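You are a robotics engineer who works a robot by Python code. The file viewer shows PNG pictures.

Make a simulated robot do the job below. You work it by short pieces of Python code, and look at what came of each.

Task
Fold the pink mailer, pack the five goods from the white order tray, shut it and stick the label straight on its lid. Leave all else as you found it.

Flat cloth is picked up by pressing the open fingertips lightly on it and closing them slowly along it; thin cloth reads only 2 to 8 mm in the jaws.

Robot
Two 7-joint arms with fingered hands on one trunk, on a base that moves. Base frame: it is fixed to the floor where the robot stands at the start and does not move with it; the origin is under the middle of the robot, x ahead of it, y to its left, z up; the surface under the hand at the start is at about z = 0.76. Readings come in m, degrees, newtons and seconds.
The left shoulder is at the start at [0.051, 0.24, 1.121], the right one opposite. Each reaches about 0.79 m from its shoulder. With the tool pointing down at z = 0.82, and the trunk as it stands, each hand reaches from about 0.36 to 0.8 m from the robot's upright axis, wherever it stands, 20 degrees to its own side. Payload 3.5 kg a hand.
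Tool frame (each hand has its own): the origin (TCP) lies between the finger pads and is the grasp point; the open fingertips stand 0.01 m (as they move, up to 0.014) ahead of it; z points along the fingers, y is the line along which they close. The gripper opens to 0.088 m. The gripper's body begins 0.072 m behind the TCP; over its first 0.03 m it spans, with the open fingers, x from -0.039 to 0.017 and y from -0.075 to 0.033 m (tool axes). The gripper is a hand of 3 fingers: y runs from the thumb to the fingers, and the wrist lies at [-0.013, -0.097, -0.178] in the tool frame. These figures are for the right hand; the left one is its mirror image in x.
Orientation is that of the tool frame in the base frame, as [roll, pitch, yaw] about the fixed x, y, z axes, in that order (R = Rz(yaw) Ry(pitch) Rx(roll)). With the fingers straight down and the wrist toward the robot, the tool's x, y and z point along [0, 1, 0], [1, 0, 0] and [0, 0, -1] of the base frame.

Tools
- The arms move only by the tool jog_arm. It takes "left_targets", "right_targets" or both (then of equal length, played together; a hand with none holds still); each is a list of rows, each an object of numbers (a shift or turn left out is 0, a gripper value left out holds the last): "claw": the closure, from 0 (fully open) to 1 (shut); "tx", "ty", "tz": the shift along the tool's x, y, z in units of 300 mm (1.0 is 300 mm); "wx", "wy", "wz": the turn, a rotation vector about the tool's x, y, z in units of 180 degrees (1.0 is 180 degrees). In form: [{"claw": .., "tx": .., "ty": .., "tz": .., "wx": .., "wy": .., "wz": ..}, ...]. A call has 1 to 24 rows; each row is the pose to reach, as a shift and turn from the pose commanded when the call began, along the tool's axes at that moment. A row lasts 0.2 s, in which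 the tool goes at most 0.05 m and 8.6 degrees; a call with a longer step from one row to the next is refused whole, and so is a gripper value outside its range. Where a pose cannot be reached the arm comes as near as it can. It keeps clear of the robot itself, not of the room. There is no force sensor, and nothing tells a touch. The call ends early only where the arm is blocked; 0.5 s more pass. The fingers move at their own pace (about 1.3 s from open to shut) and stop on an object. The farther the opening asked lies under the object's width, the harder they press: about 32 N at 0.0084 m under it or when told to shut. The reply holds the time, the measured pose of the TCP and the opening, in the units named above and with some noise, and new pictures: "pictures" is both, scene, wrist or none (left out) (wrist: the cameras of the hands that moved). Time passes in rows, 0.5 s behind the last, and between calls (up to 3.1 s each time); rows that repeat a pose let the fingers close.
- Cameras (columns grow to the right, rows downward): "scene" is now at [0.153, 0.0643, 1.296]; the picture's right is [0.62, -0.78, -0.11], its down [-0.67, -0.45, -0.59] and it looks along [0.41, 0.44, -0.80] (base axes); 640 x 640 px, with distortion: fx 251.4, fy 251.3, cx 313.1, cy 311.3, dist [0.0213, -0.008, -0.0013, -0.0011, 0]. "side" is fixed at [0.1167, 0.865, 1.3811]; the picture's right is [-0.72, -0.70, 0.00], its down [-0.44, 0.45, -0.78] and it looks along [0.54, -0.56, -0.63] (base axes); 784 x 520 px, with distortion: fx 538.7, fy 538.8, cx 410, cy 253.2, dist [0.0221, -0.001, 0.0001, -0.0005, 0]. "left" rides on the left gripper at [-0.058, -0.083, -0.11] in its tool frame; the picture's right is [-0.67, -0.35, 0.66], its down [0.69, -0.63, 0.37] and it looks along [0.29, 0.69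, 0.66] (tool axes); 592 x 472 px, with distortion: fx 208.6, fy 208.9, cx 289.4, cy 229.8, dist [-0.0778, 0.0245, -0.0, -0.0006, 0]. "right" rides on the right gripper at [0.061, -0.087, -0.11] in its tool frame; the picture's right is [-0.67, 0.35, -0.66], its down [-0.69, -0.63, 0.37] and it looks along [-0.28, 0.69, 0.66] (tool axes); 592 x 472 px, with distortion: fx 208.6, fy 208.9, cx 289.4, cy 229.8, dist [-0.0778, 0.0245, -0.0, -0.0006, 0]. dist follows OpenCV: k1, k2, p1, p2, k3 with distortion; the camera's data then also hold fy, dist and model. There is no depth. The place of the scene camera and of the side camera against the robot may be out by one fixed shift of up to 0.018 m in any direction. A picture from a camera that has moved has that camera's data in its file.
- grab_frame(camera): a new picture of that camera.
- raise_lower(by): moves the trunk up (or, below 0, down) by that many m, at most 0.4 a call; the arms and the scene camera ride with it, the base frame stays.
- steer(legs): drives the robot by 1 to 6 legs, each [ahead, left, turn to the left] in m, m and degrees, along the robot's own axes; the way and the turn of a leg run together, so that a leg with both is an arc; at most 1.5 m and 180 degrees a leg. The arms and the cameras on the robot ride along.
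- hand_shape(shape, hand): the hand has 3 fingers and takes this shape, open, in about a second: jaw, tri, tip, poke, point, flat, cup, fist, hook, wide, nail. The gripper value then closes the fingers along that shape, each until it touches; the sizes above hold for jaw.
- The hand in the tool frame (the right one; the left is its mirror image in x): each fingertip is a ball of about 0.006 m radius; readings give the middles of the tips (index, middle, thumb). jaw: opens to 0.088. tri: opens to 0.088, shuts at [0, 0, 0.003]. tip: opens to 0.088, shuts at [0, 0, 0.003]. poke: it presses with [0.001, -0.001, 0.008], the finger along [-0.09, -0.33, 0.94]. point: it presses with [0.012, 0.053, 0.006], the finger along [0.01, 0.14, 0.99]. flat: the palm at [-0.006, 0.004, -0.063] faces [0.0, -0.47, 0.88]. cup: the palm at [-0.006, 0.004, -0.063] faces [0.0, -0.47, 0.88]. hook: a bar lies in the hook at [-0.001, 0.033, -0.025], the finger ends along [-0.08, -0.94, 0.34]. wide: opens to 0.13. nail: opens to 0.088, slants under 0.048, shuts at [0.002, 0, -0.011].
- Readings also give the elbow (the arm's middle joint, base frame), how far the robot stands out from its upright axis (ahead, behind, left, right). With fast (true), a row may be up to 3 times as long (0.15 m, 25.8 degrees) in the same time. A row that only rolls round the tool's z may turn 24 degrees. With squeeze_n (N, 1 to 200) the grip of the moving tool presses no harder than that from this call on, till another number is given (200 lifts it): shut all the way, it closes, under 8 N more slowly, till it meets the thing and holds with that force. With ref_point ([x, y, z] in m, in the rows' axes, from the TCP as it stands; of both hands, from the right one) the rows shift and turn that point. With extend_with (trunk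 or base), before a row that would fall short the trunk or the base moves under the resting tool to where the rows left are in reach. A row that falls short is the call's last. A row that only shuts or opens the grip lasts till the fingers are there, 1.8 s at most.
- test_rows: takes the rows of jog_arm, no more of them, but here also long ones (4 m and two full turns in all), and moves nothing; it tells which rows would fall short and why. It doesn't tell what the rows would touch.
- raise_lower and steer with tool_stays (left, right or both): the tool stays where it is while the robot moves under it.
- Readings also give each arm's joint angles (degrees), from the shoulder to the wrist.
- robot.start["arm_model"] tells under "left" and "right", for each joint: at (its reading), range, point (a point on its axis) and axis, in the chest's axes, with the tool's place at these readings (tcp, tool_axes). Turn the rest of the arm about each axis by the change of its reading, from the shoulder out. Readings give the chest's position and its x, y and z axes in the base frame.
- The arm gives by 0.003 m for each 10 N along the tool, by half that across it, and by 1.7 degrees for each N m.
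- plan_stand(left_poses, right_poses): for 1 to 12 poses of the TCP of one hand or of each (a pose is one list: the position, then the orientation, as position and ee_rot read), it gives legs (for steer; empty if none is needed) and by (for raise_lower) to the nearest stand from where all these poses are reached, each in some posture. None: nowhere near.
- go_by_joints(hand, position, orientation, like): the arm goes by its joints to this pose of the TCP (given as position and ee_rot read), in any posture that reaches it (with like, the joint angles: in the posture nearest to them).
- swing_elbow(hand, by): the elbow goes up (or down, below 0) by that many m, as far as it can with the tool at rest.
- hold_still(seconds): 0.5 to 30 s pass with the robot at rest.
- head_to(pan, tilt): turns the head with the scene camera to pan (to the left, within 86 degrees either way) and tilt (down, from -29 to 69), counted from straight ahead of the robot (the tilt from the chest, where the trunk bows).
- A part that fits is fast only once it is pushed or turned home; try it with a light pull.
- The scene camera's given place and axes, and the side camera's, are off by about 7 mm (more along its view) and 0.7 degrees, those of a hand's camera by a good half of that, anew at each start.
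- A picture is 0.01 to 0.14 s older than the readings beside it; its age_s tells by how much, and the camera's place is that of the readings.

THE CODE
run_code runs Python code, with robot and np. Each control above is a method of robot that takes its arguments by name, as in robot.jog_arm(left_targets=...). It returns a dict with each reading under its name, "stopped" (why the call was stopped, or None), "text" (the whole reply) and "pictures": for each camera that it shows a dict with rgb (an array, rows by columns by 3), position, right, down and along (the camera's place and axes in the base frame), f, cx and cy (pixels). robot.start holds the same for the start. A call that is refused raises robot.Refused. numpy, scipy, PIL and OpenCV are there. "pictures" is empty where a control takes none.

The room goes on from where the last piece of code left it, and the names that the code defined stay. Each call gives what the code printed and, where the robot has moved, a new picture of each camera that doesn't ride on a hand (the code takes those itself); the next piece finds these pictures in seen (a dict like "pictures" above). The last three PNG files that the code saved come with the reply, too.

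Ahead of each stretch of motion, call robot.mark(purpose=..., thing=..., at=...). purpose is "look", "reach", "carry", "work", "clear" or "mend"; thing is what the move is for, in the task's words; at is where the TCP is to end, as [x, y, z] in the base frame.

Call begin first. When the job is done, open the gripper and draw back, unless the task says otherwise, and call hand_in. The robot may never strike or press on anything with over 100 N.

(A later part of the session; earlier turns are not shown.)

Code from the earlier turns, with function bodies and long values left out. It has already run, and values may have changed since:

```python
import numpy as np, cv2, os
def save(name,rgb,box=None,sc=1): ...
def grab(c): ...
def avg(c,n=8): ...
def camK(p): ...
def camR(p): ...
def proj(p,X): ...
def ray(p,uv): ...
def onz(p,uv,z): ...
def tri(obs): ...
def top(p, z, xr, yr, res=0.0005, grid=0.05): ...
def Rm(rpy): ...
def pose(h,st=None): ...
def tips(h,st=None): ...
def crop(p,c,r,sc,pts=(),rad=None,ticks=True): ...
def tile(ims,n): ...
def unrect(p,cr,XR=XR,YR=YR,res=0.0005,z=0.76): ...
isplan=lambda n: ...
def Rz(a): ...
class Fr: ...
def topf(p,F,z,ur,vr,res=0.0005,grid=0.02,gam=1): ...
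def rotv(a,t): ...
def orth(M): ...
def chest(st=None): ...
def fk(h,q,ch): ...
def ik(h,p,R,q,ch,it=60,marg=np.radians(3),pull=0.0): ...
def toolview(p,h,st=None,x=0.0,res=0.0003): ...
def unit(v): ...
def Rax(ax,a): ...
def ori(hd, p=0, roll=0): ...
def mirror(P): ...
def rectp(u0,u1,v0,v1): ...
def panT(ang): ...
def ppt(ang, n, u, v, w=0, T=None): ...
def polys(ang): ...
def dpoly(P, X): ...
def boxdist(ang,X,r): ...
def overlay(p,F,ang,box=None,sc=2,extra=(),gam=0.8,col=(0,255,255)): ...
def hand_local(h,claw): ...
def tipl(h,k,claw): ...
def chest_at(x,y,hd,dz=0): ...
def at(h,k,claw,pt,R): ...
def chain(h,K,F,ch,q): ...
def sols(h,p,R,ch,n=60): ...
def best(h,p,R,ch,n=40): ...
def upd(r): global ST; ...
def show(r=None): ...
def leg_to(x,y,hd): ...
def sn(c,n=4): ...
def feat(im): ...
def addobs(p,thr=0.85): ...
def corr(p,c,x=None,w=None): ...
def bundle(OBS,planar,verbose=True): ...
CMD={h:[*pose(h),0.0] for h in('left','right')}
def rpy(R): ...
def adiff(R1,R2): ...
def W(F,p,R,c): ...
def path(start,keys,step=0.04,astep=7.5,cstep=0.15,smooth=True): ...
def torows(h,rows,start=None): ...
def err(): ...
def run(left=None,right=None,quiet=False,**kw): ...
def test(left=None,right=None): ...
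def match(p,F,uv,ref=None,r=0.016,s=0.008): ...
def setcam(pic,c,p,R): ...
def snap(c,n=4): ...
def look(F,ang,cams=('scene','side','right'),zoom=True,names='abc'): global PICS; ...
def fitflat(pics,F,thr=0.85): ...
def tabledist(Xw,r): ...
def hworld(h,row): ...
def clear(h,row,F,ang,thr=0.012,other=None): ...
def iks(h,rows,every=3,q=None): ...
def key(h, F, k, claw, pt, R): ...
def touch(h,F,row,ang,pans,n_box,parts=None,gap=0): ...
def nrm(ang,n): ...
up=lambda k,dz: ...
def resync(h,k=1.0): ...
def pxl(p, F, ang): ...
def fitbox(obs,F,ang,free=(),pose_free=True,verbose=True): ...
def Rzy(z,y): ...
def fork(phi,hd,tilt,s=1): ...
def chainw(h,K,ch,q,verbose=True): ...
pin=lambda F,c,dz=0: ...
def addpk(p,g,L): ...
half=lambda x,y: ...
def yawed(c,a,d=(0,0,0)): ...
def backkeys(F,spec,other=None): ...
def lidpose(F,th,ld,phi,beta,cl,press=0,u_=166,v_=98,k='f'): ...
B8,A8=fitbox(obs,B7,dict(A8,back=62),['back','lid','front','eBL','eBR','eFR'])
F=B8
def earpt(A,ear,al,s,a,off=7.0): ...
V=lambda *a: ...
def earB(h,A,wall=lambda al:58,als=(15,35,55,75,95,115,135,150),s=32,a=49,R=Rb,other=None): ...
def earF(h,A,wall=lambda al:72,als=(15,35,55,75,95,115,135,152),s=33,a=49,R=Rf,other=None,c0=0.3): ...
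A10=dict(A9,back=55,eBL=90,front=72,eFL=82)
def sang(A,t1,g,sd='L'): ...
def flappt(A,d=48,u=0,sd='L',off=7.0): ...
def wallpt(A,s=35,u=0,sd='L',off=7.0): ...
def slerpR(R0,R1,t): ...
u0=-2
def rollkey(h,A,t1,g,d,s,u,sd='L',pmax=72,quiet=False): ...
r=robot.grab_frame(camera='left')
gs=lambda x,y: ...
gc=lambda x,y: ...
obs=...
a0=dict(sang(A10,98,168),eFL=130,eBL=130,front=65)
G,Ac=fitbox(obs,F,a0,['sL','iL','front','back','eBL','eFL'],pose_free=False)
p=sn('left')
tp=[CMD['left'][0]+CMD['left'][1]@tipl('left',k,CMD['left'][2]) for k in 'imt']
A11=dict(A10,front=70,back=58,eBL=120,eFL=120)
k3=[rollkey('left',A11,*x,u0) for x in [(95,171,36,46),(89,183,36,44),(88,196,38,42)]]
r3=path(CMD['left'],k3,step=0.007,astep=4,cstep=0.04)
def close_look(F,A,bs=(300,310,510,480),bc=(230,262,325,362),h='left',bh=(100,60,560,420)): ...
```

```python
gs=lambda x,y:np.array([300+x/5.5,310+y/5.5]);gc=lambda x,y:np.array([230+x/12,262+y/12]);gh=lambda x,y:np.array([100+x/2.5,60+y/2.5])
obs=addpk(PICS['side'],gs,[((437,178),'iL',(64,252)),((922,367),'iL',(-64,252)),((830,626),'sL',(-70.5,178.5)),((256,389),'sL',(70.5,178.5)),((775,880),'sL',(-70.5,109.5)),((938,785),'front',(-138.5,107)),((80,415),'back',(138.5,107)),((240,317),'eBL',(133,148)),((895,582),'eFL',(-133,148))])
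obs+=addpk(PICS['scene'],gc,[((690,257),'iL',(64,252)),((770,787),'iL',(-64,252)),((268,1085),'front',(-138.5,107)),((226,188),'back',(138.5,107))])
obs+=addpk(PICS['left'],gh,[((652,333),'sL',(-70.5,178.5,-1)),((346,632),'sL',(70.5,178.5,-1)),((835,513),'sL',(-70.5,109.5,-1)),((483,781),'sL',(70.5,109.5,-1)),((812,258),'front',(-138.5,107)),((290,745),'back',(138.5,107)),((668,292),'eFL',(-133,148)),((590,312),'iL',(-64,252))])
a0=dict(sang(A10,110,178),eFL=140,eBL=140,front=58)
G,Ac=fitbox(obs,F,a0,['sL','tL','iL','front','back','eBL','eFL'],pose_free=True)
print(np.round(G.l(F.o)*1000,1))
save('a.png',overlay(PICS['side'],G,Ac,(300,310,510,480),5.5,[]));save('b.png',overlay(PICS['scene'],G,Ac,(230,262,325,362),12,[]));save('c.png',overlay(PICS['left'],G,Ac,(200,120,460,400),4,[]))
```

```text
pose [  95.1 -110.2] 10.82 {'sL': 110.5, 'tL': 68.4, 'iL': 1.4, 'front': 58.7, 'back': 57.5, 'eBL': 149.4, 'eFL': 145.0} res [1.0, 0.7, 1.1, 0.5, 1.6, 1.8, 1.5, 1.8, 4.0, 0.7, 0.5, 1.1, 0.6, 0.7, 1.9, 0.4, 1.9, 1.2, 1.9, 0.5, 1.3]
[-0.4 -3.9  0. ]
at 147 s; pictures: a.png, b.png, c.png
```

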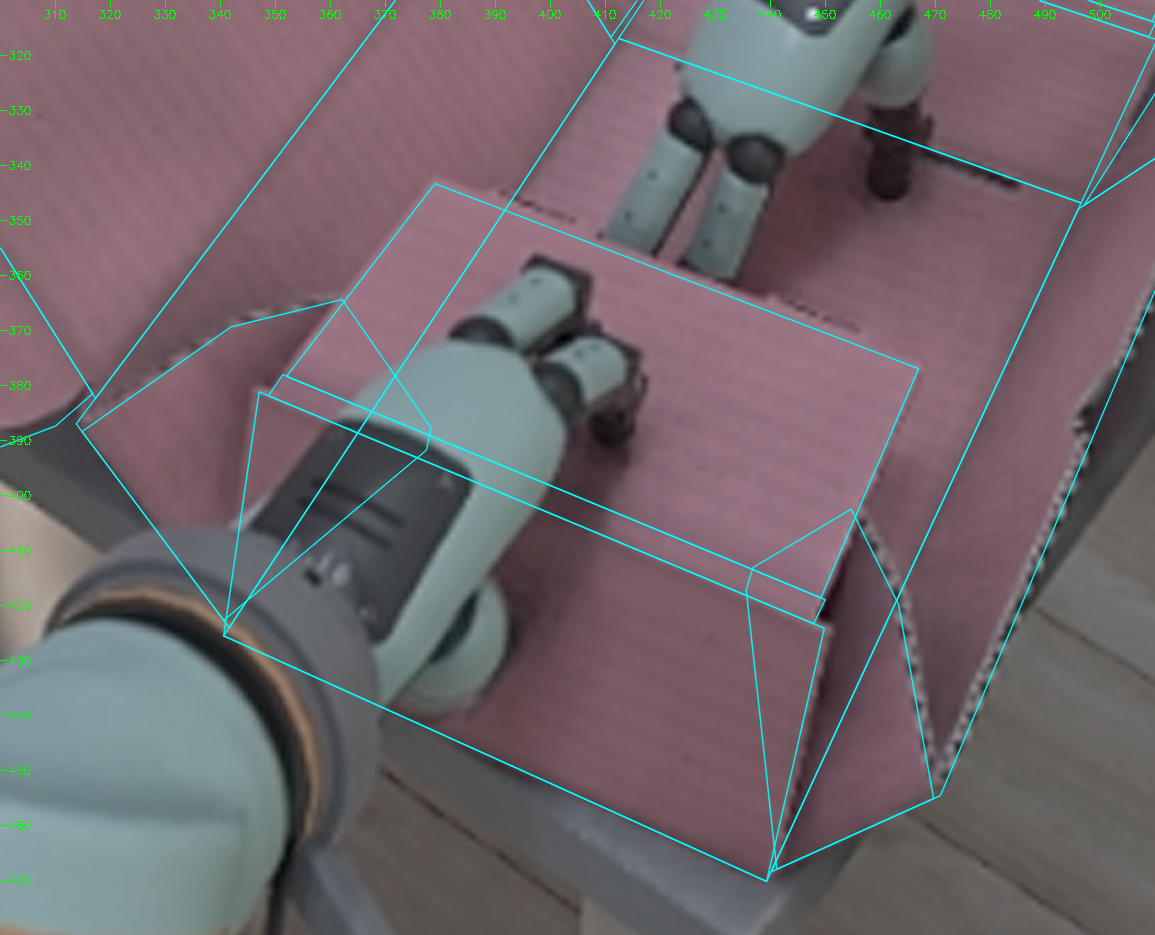

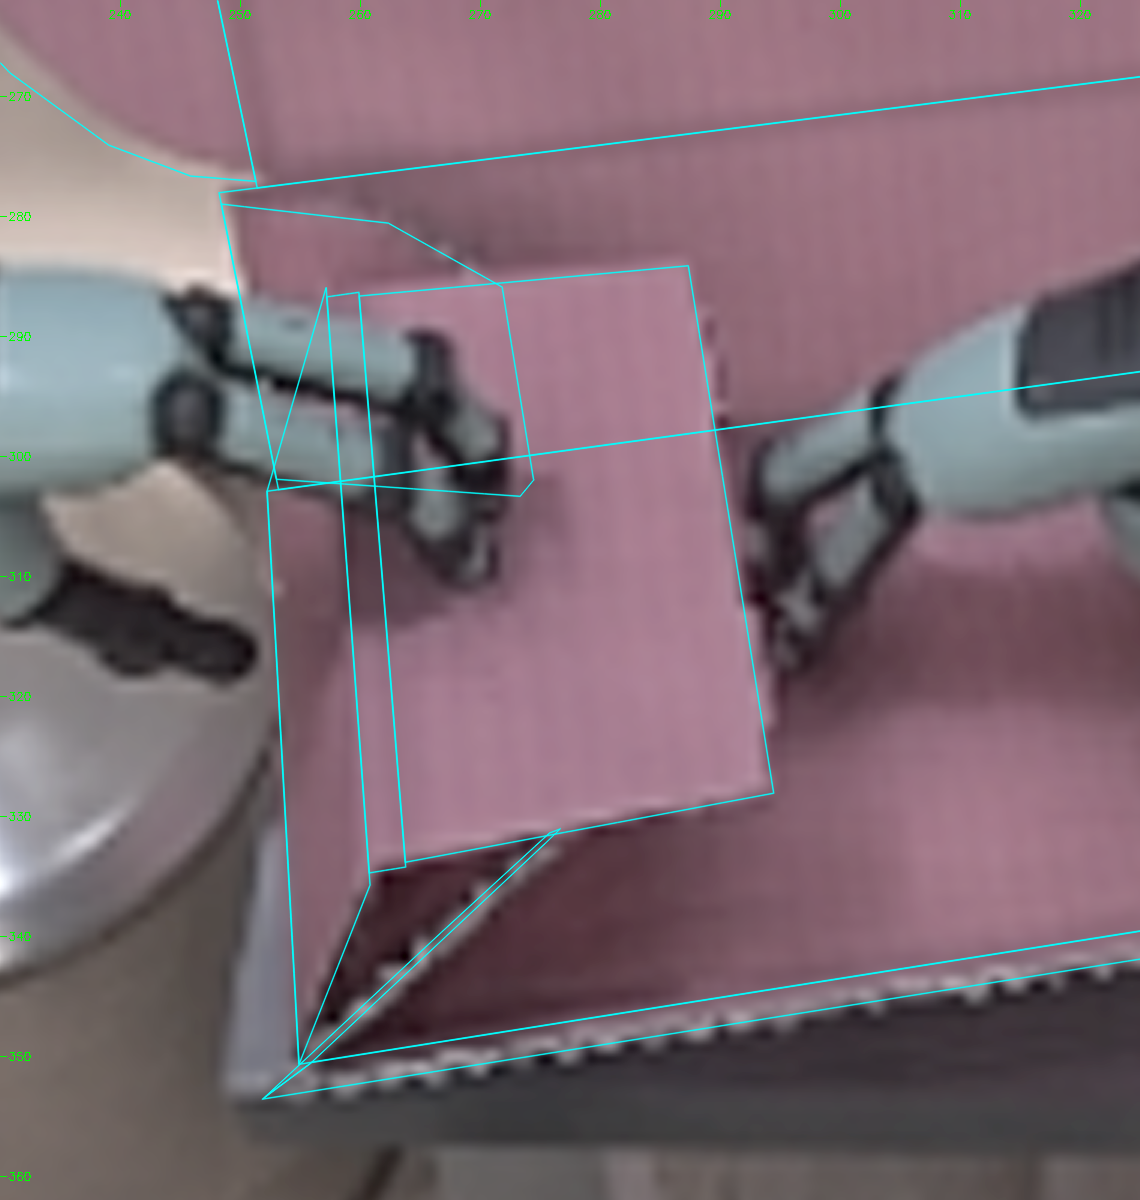

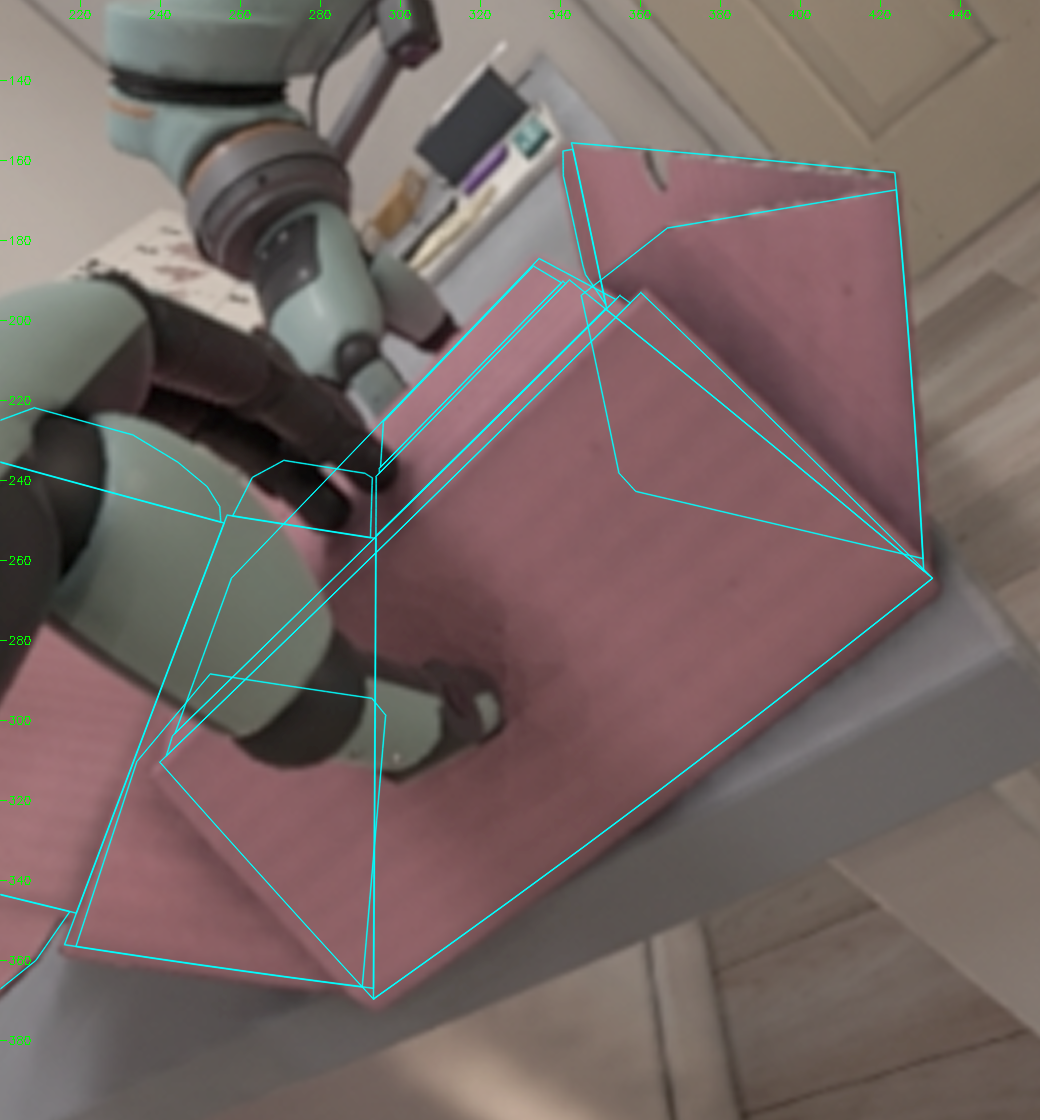

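```python
F=Fr(*(B8.w(V(0,2,0))[:2]),B8.a);B9=F
kk=[key('left',F,'f',0.42,V(u0,66,88),ori(-90,40)),key('left',F,'f',0.28,V(u0,72,112),ori(-90,56))]
r3=path(CMD['left'],kk,step=0.014,astep=6,cstep=0.08)
for r in r3: print(np.round(F.l(r[0]+r[1]@tipl('left','f',r[2]))*1000),np.round(F.l(r[0]+r[1]@tipl('left','t',r[2]))*1000))
robot.mark(purpose='mend',thing='let the left side wall and ears of the pink mailer spring back',at=r3[-1][0].tolist())
ok=run(left=r3)
print(np.round(F.l(tips('left'))*1000,1),np.round(F.l(tips('right'))*1000,1))
close_look(F,None)
```

```text
[-2. 66. 80.] [ -4. 115.  46.]
[-2. 66. 88.] [ -4. 115.  48.]
[-2. 67. 97.] [ -4. 115.  50.]
[ -2.  69. 105.] [ -4. 115.  50.]
[ -2.  72. 112.] [ -4. 115.  50.]
t 149.6 rows 5
left meas-cmd mm [1.4 1.4 0.2] deg [ 0.1 -0.3 -0.1] w 0.0527 q [40, 52, -48, 83, -28, 58, 51]
right meas-cmd mm [-0.5  4.1  7.6] deg [ 1.4 -0.2 -0.3] w 0.0746 q [58, 31, -49, 80, 97, -71, -19]
[[ -7.1  76.  106.4]
 [  6.   73.6 110.9]
 [ -2.8 110.4  55.8]] [[  3.8   3.2   8.2]
 [ 17.8   0.2   9. ]
 [-19.6 -85.3   8.7]]
side (300, 310, 510, 480) 5.5
scene (230, 262, 325, 362) 12.0
left (100, 60, 560, 420) 2.5
at 151 s; pictures: scene, side, a.png, b.png, c.png
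```

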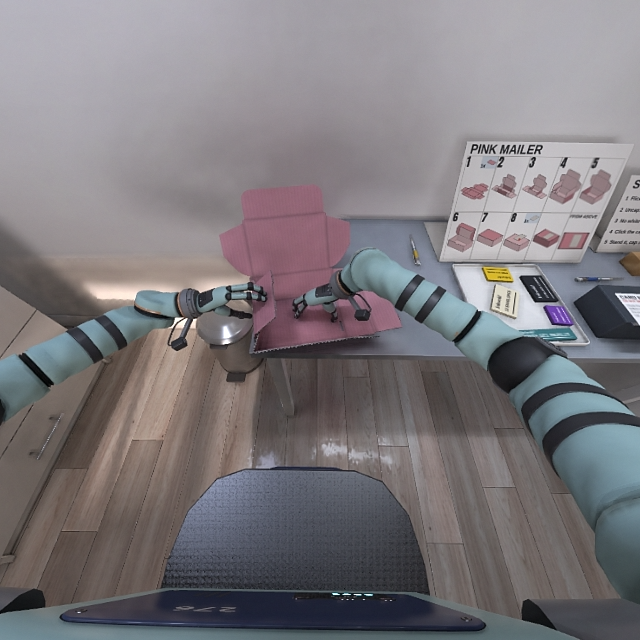

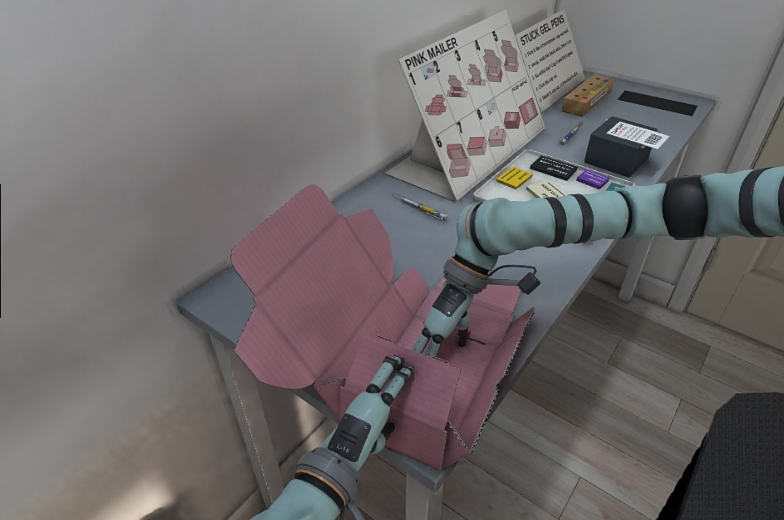

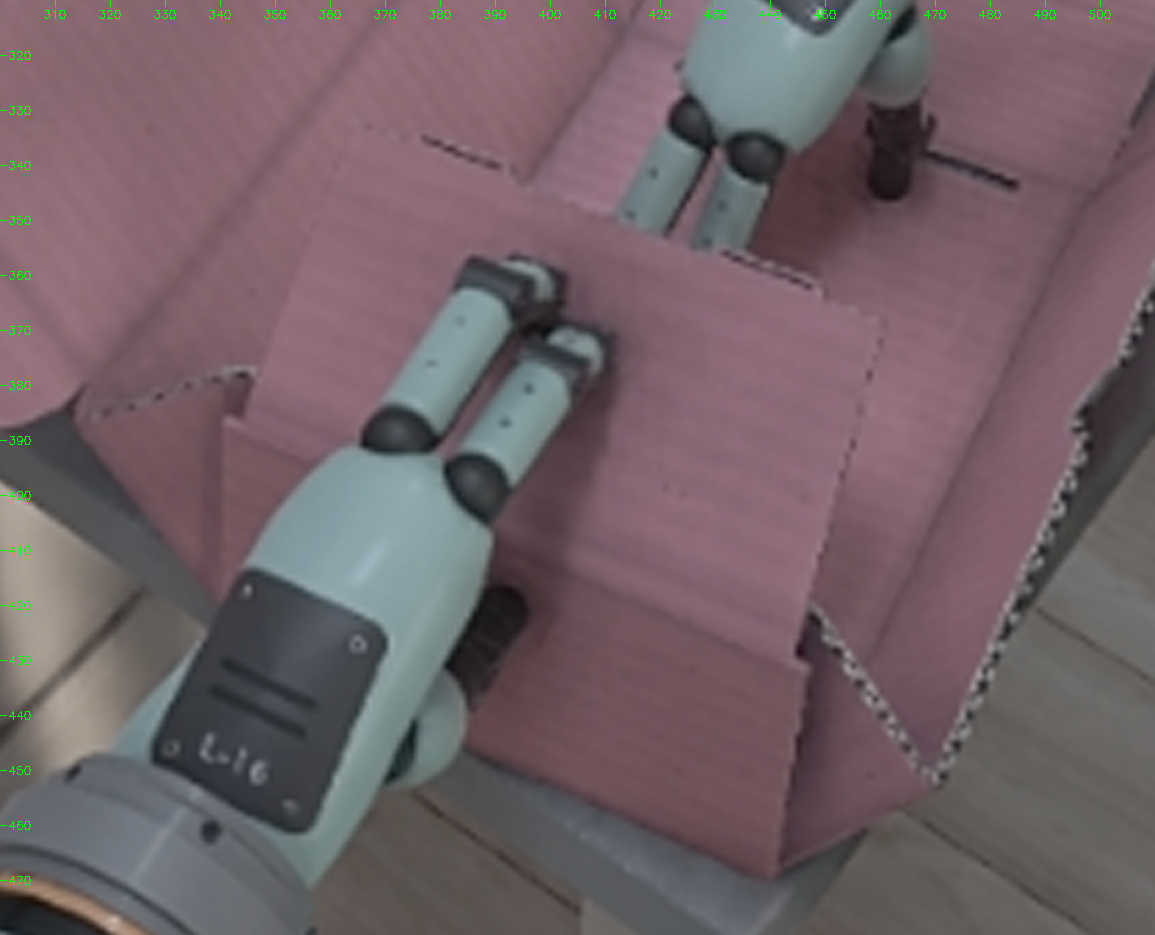

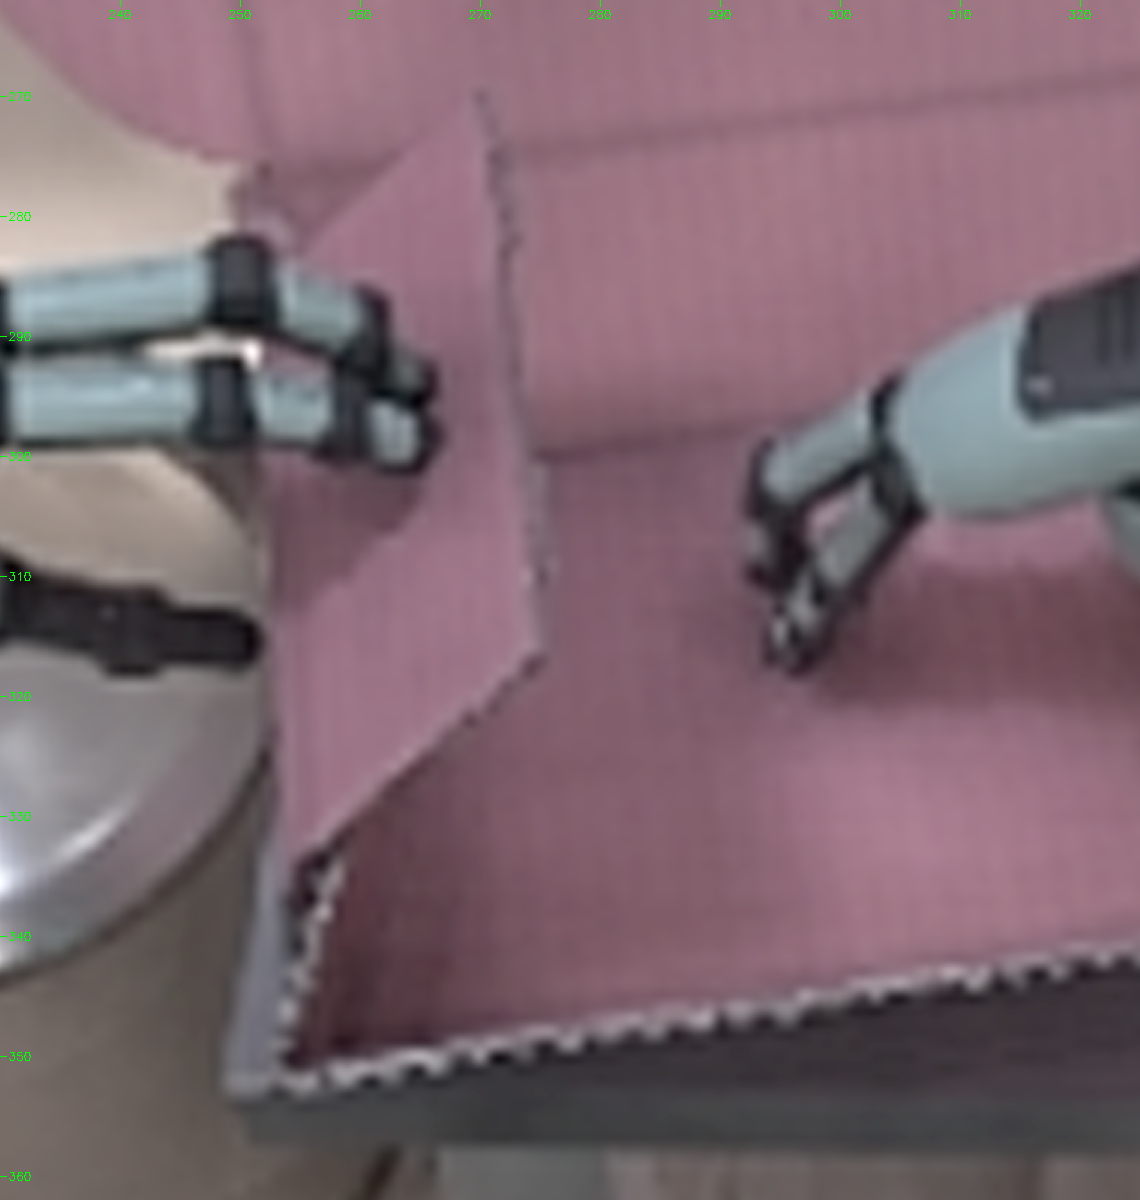

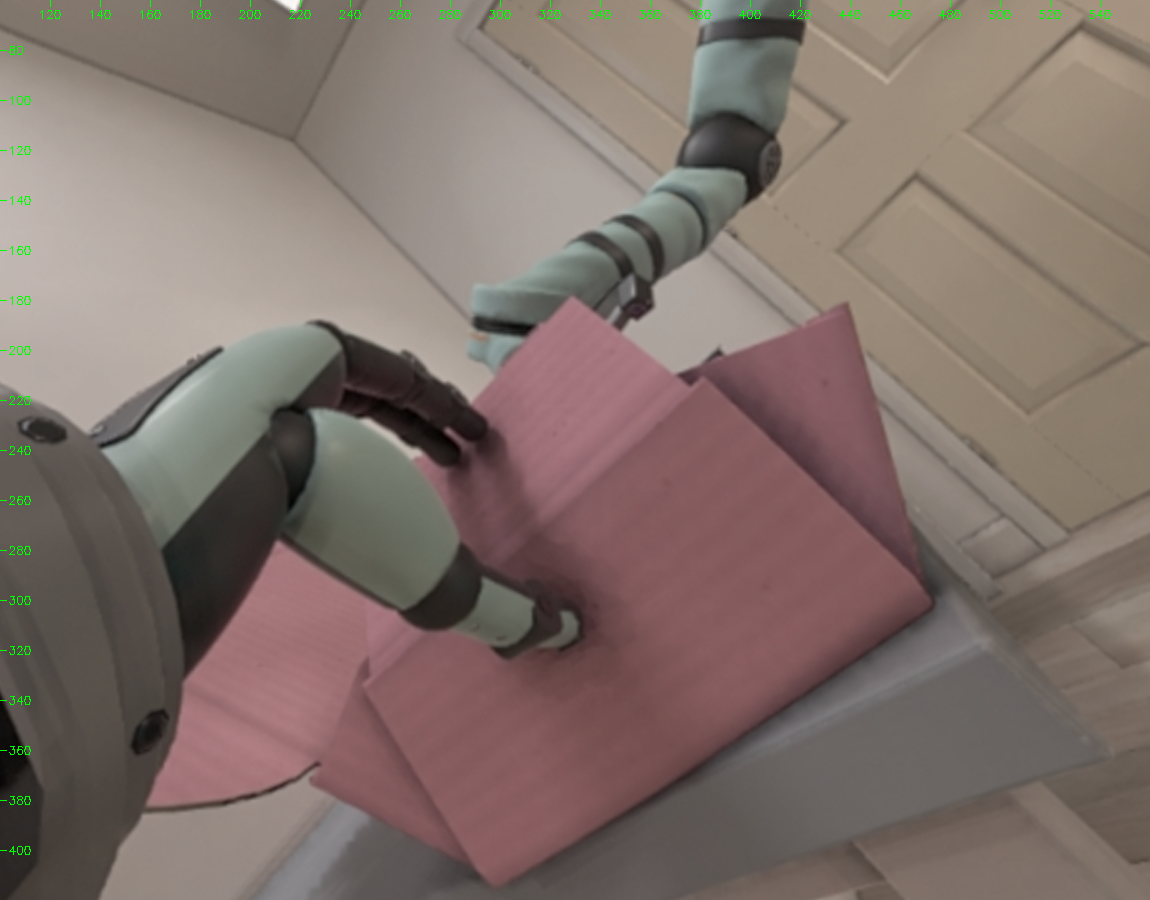

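```python
obs=addpk(PICS['side'],gs,[((362,122),'iL',(64,252)),((882,318),'iL',(-64,252)),((808,667),'sL',(-70.5,178.5,-1)),((224,417),'sL',(70.5,178.5,-1)),((775,880),'sL',(-70.5,109.5,-1)),((935,785),'front',(-138.5,107)),((75,418),'back',(138.5,107)),((245,372),'eBL',(133,148)),((810,605),'eFL',(-133,148))])
obs+=addpk(PICS['scene'],gc,[((480,92),'iL',(64,252)),((543,655),'iL',(-64,252)),((268,1085),'front',(-138.5,107)),((228,185),'back',(138.5,107)),((335,875),'eFL',(-133,148))])
obs+=addpk(PICS['left'],gh,[((703,377),'sL',(-70.5,178.5,-1)),((363,682),'sL',(70.5,178.5,-1)),((935,603),'sL',(-70.5,109.5,-1)),((495,887),'sL',(70.5,109.5,-1)),((848,302),'front',(-138.5,107)),((310,778),'back',(138.5,107)),((572,297),'iL',(-64,252))])
a0=dict(sang(A10,100,138),eFL=120,eBL=120,front=58)
G,Ac=fitbox(obs,F,a0,['sL','tL','iL','front','back','eBL','eFL'],pose_free=True)
print(np.round(G.l(F.o)*1000,1))
G1,Ac1=fitbox(obs,F,a0,['sL','tL','iL','front','back','eBL','eFL'],pose_free=False)
save('a.png',overlay(PICS['side'],G,Ac,(300,310,510,480),5.5,[]));save('b.png',overlay(PICS['scene'],G,Ac,(230,262,325,362),12,[]));save('c.png',overlay(PICS['left'],G,Ac,(200,160,490,430),4,[]))
```

```text
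pose [  95.4 -110.1] 11.1 {'sL': 99.8, 'tL': 32.8, 'iL': 0.5, 'front': 60.4, 'back': 57.2, 'eBL': 119.8, 'eFL': 114.9} res [1.7, 0.6, 1.1, 1.7, 1.6, 0.4, 1.4, 1.2, 2.5, 0.2, 0.5, 0.3, 0.8, 1.2, 1.3, 3.0, 2.0, 0.6, 0.3, 1.2, 0.4]
[-0.8 -1.9  0. ]
pose [  95.  -112.2] 10.54 {'sL': 98.1, 'tL': 34.8, 'iL': 0.7, 'front': 60.0, 'back': 55.6, 'eBL': 114.4, 'eFL': 113.0} res [1.2, 0.7, 1.5, 1.2, 1.5, 0.3, 0.4, 2.0, 2.3, 0.2, 0.3, 0.4, 0.5, 1.3, 1.1, 2.9, 2.4, 3.4, 0.5, 2.8, 0.6]
at 151 s; pictures: a.png, b.png, c.png
```

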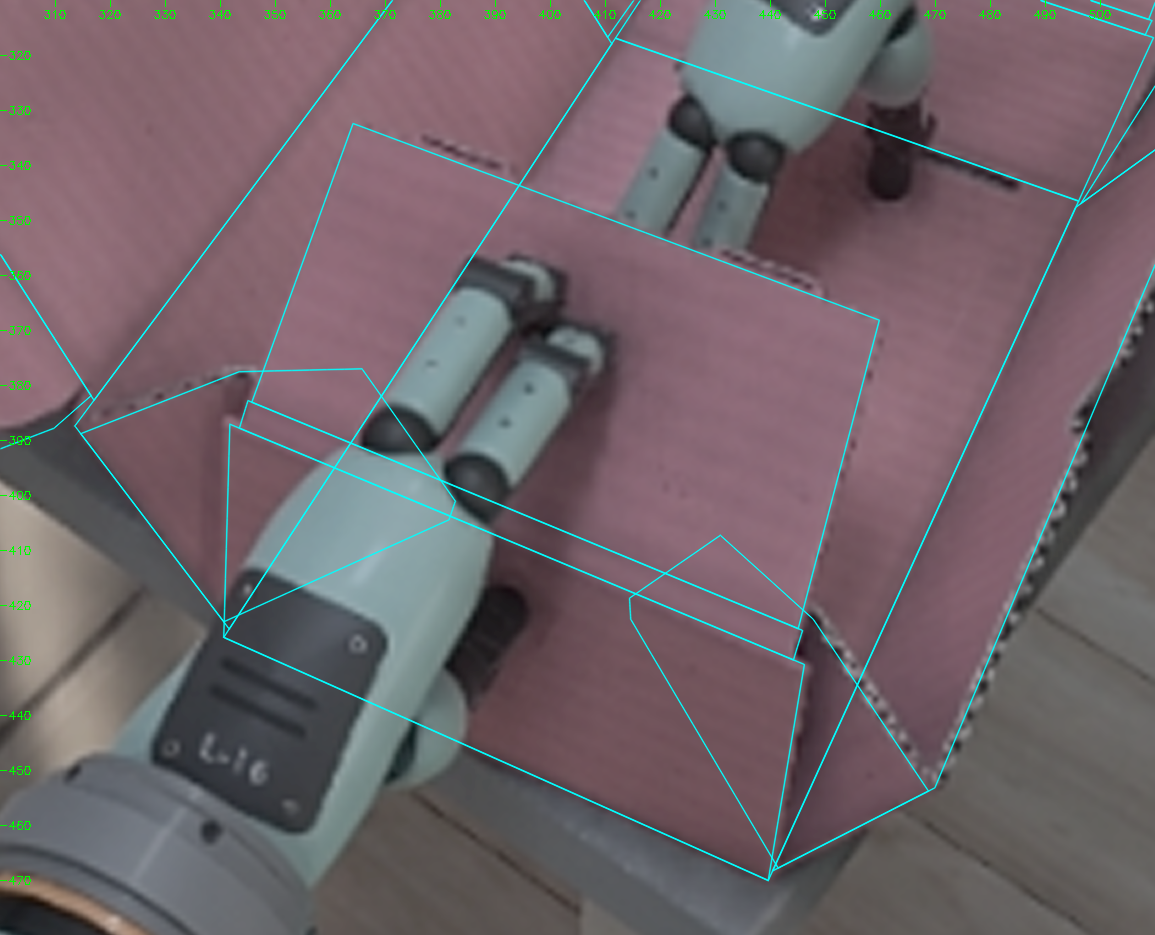

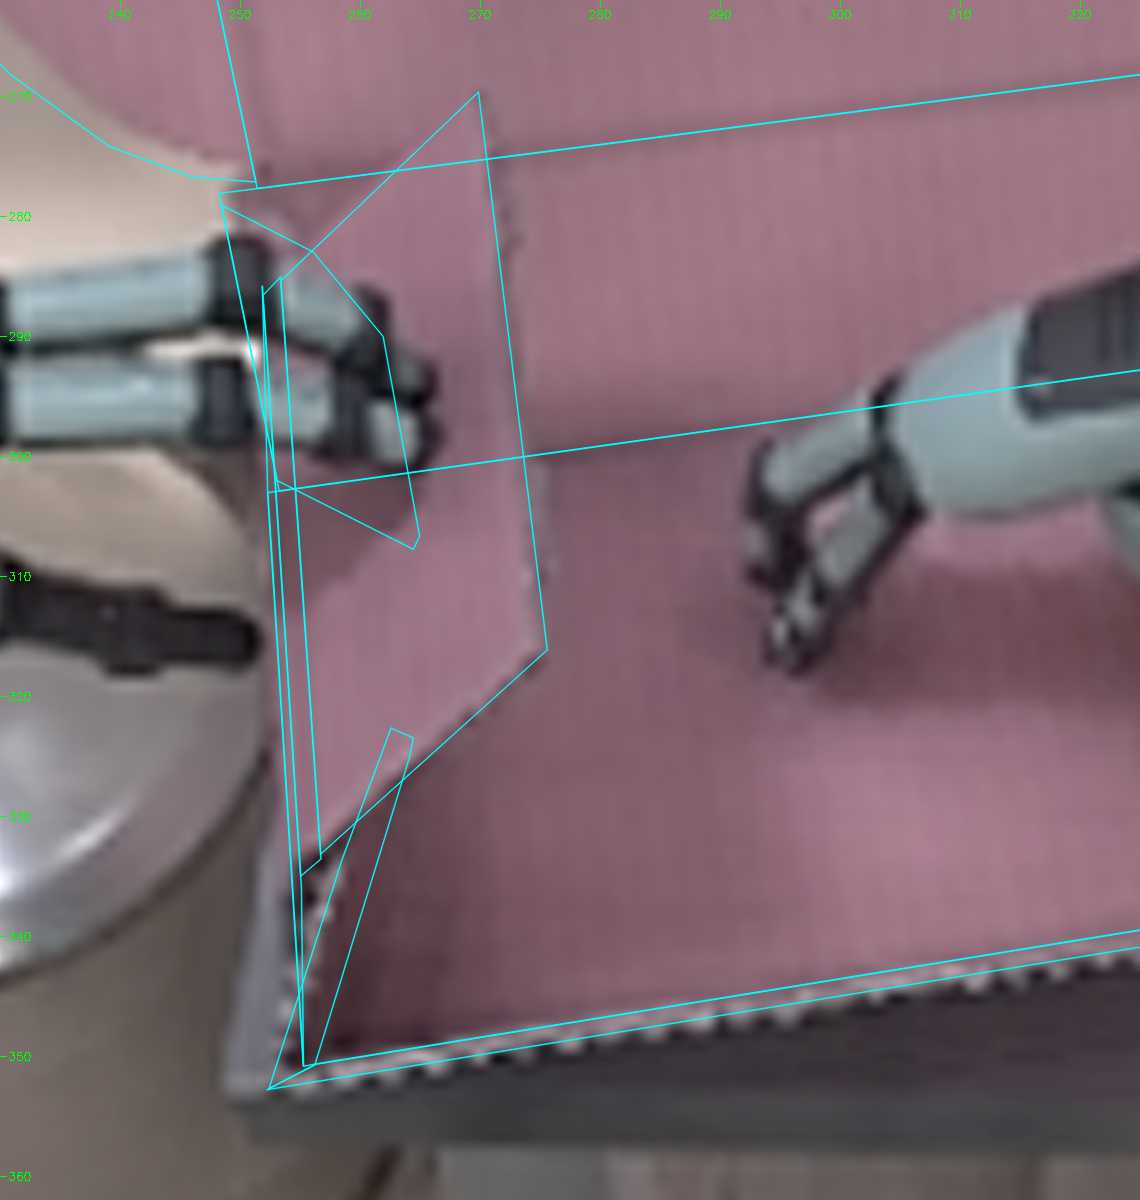

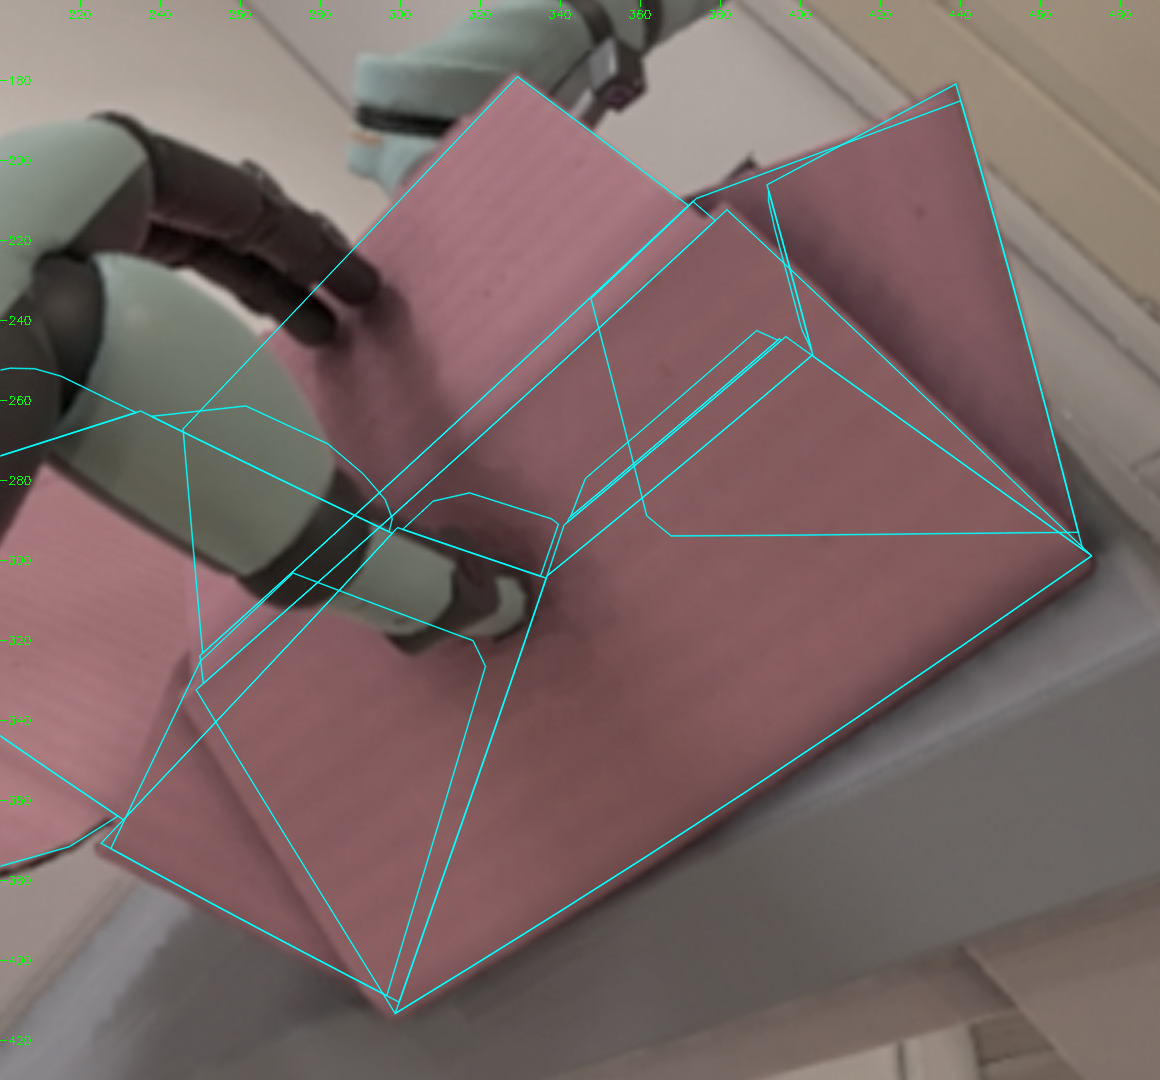

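```python
kk=[key('left',F,'f',0.22,V(u0,90,124),ori(-90,63)),key('left',F,'f',0.18,V(u0,112,130),ori(-90,70))]
r3=path(CMD['left'],kk,step=0.016,astep=6,cstep=0.08)
for r in r3: print(np.round(F.l(r[0]+r[1]@tipl('left','f',r[2]))*1000),np.round(F.l(r[0]+r[1]@tipl('left','t',r[2]))*1000))
robot.mark(purpose='mend',thing='let the left side wall and ears of the pink mailer spring back',at=r3[-1][0].tolist())
ok=run(left=r3)
print(np.round(F.l(tips('left'))*1000,1),np.round(F.l(tips('right'))*1000,1))
close_look(F,None,bh=(130,100,590,460))
```

```text
[ -2.  84. 121.] [ -4. 123.  53.]
[ -2.  97. 126.] [ -4. 132.  53.]
[ -2. 112. 130.] [ -4. 142.  52.]
t 152.3 rows 3
left meas-cmd mm [0.9 0.6 0.2] deg [-0.2 -0.3 -0. ] w 0.0738 q [35, 48, -42, 74, -26, 78, 37]
right meas-cmd mm [-0.4  4.1  7.5] deg [ 1.2 -0.1 -0.2] w 0.0741 q [58, 31, -50, 80, 97, -71, -19]
[[ -8.1 111.5 130.9]
 [  5.6 111.8 131.3]
 [ -2.4 141.1  49.9]] [[  3.8   3.2   8. ]
 [ 17.8   0.2   8.7]
 [-19.4 -85.3   8.8]]
side (300, 310, 510, 480) 5.5
scene (230, 262, 325, 362) 12.0
left (130, 100, 590, 460) 2.5
at 154 s; pictures: scene, side, a.png, b.png, c.png
```

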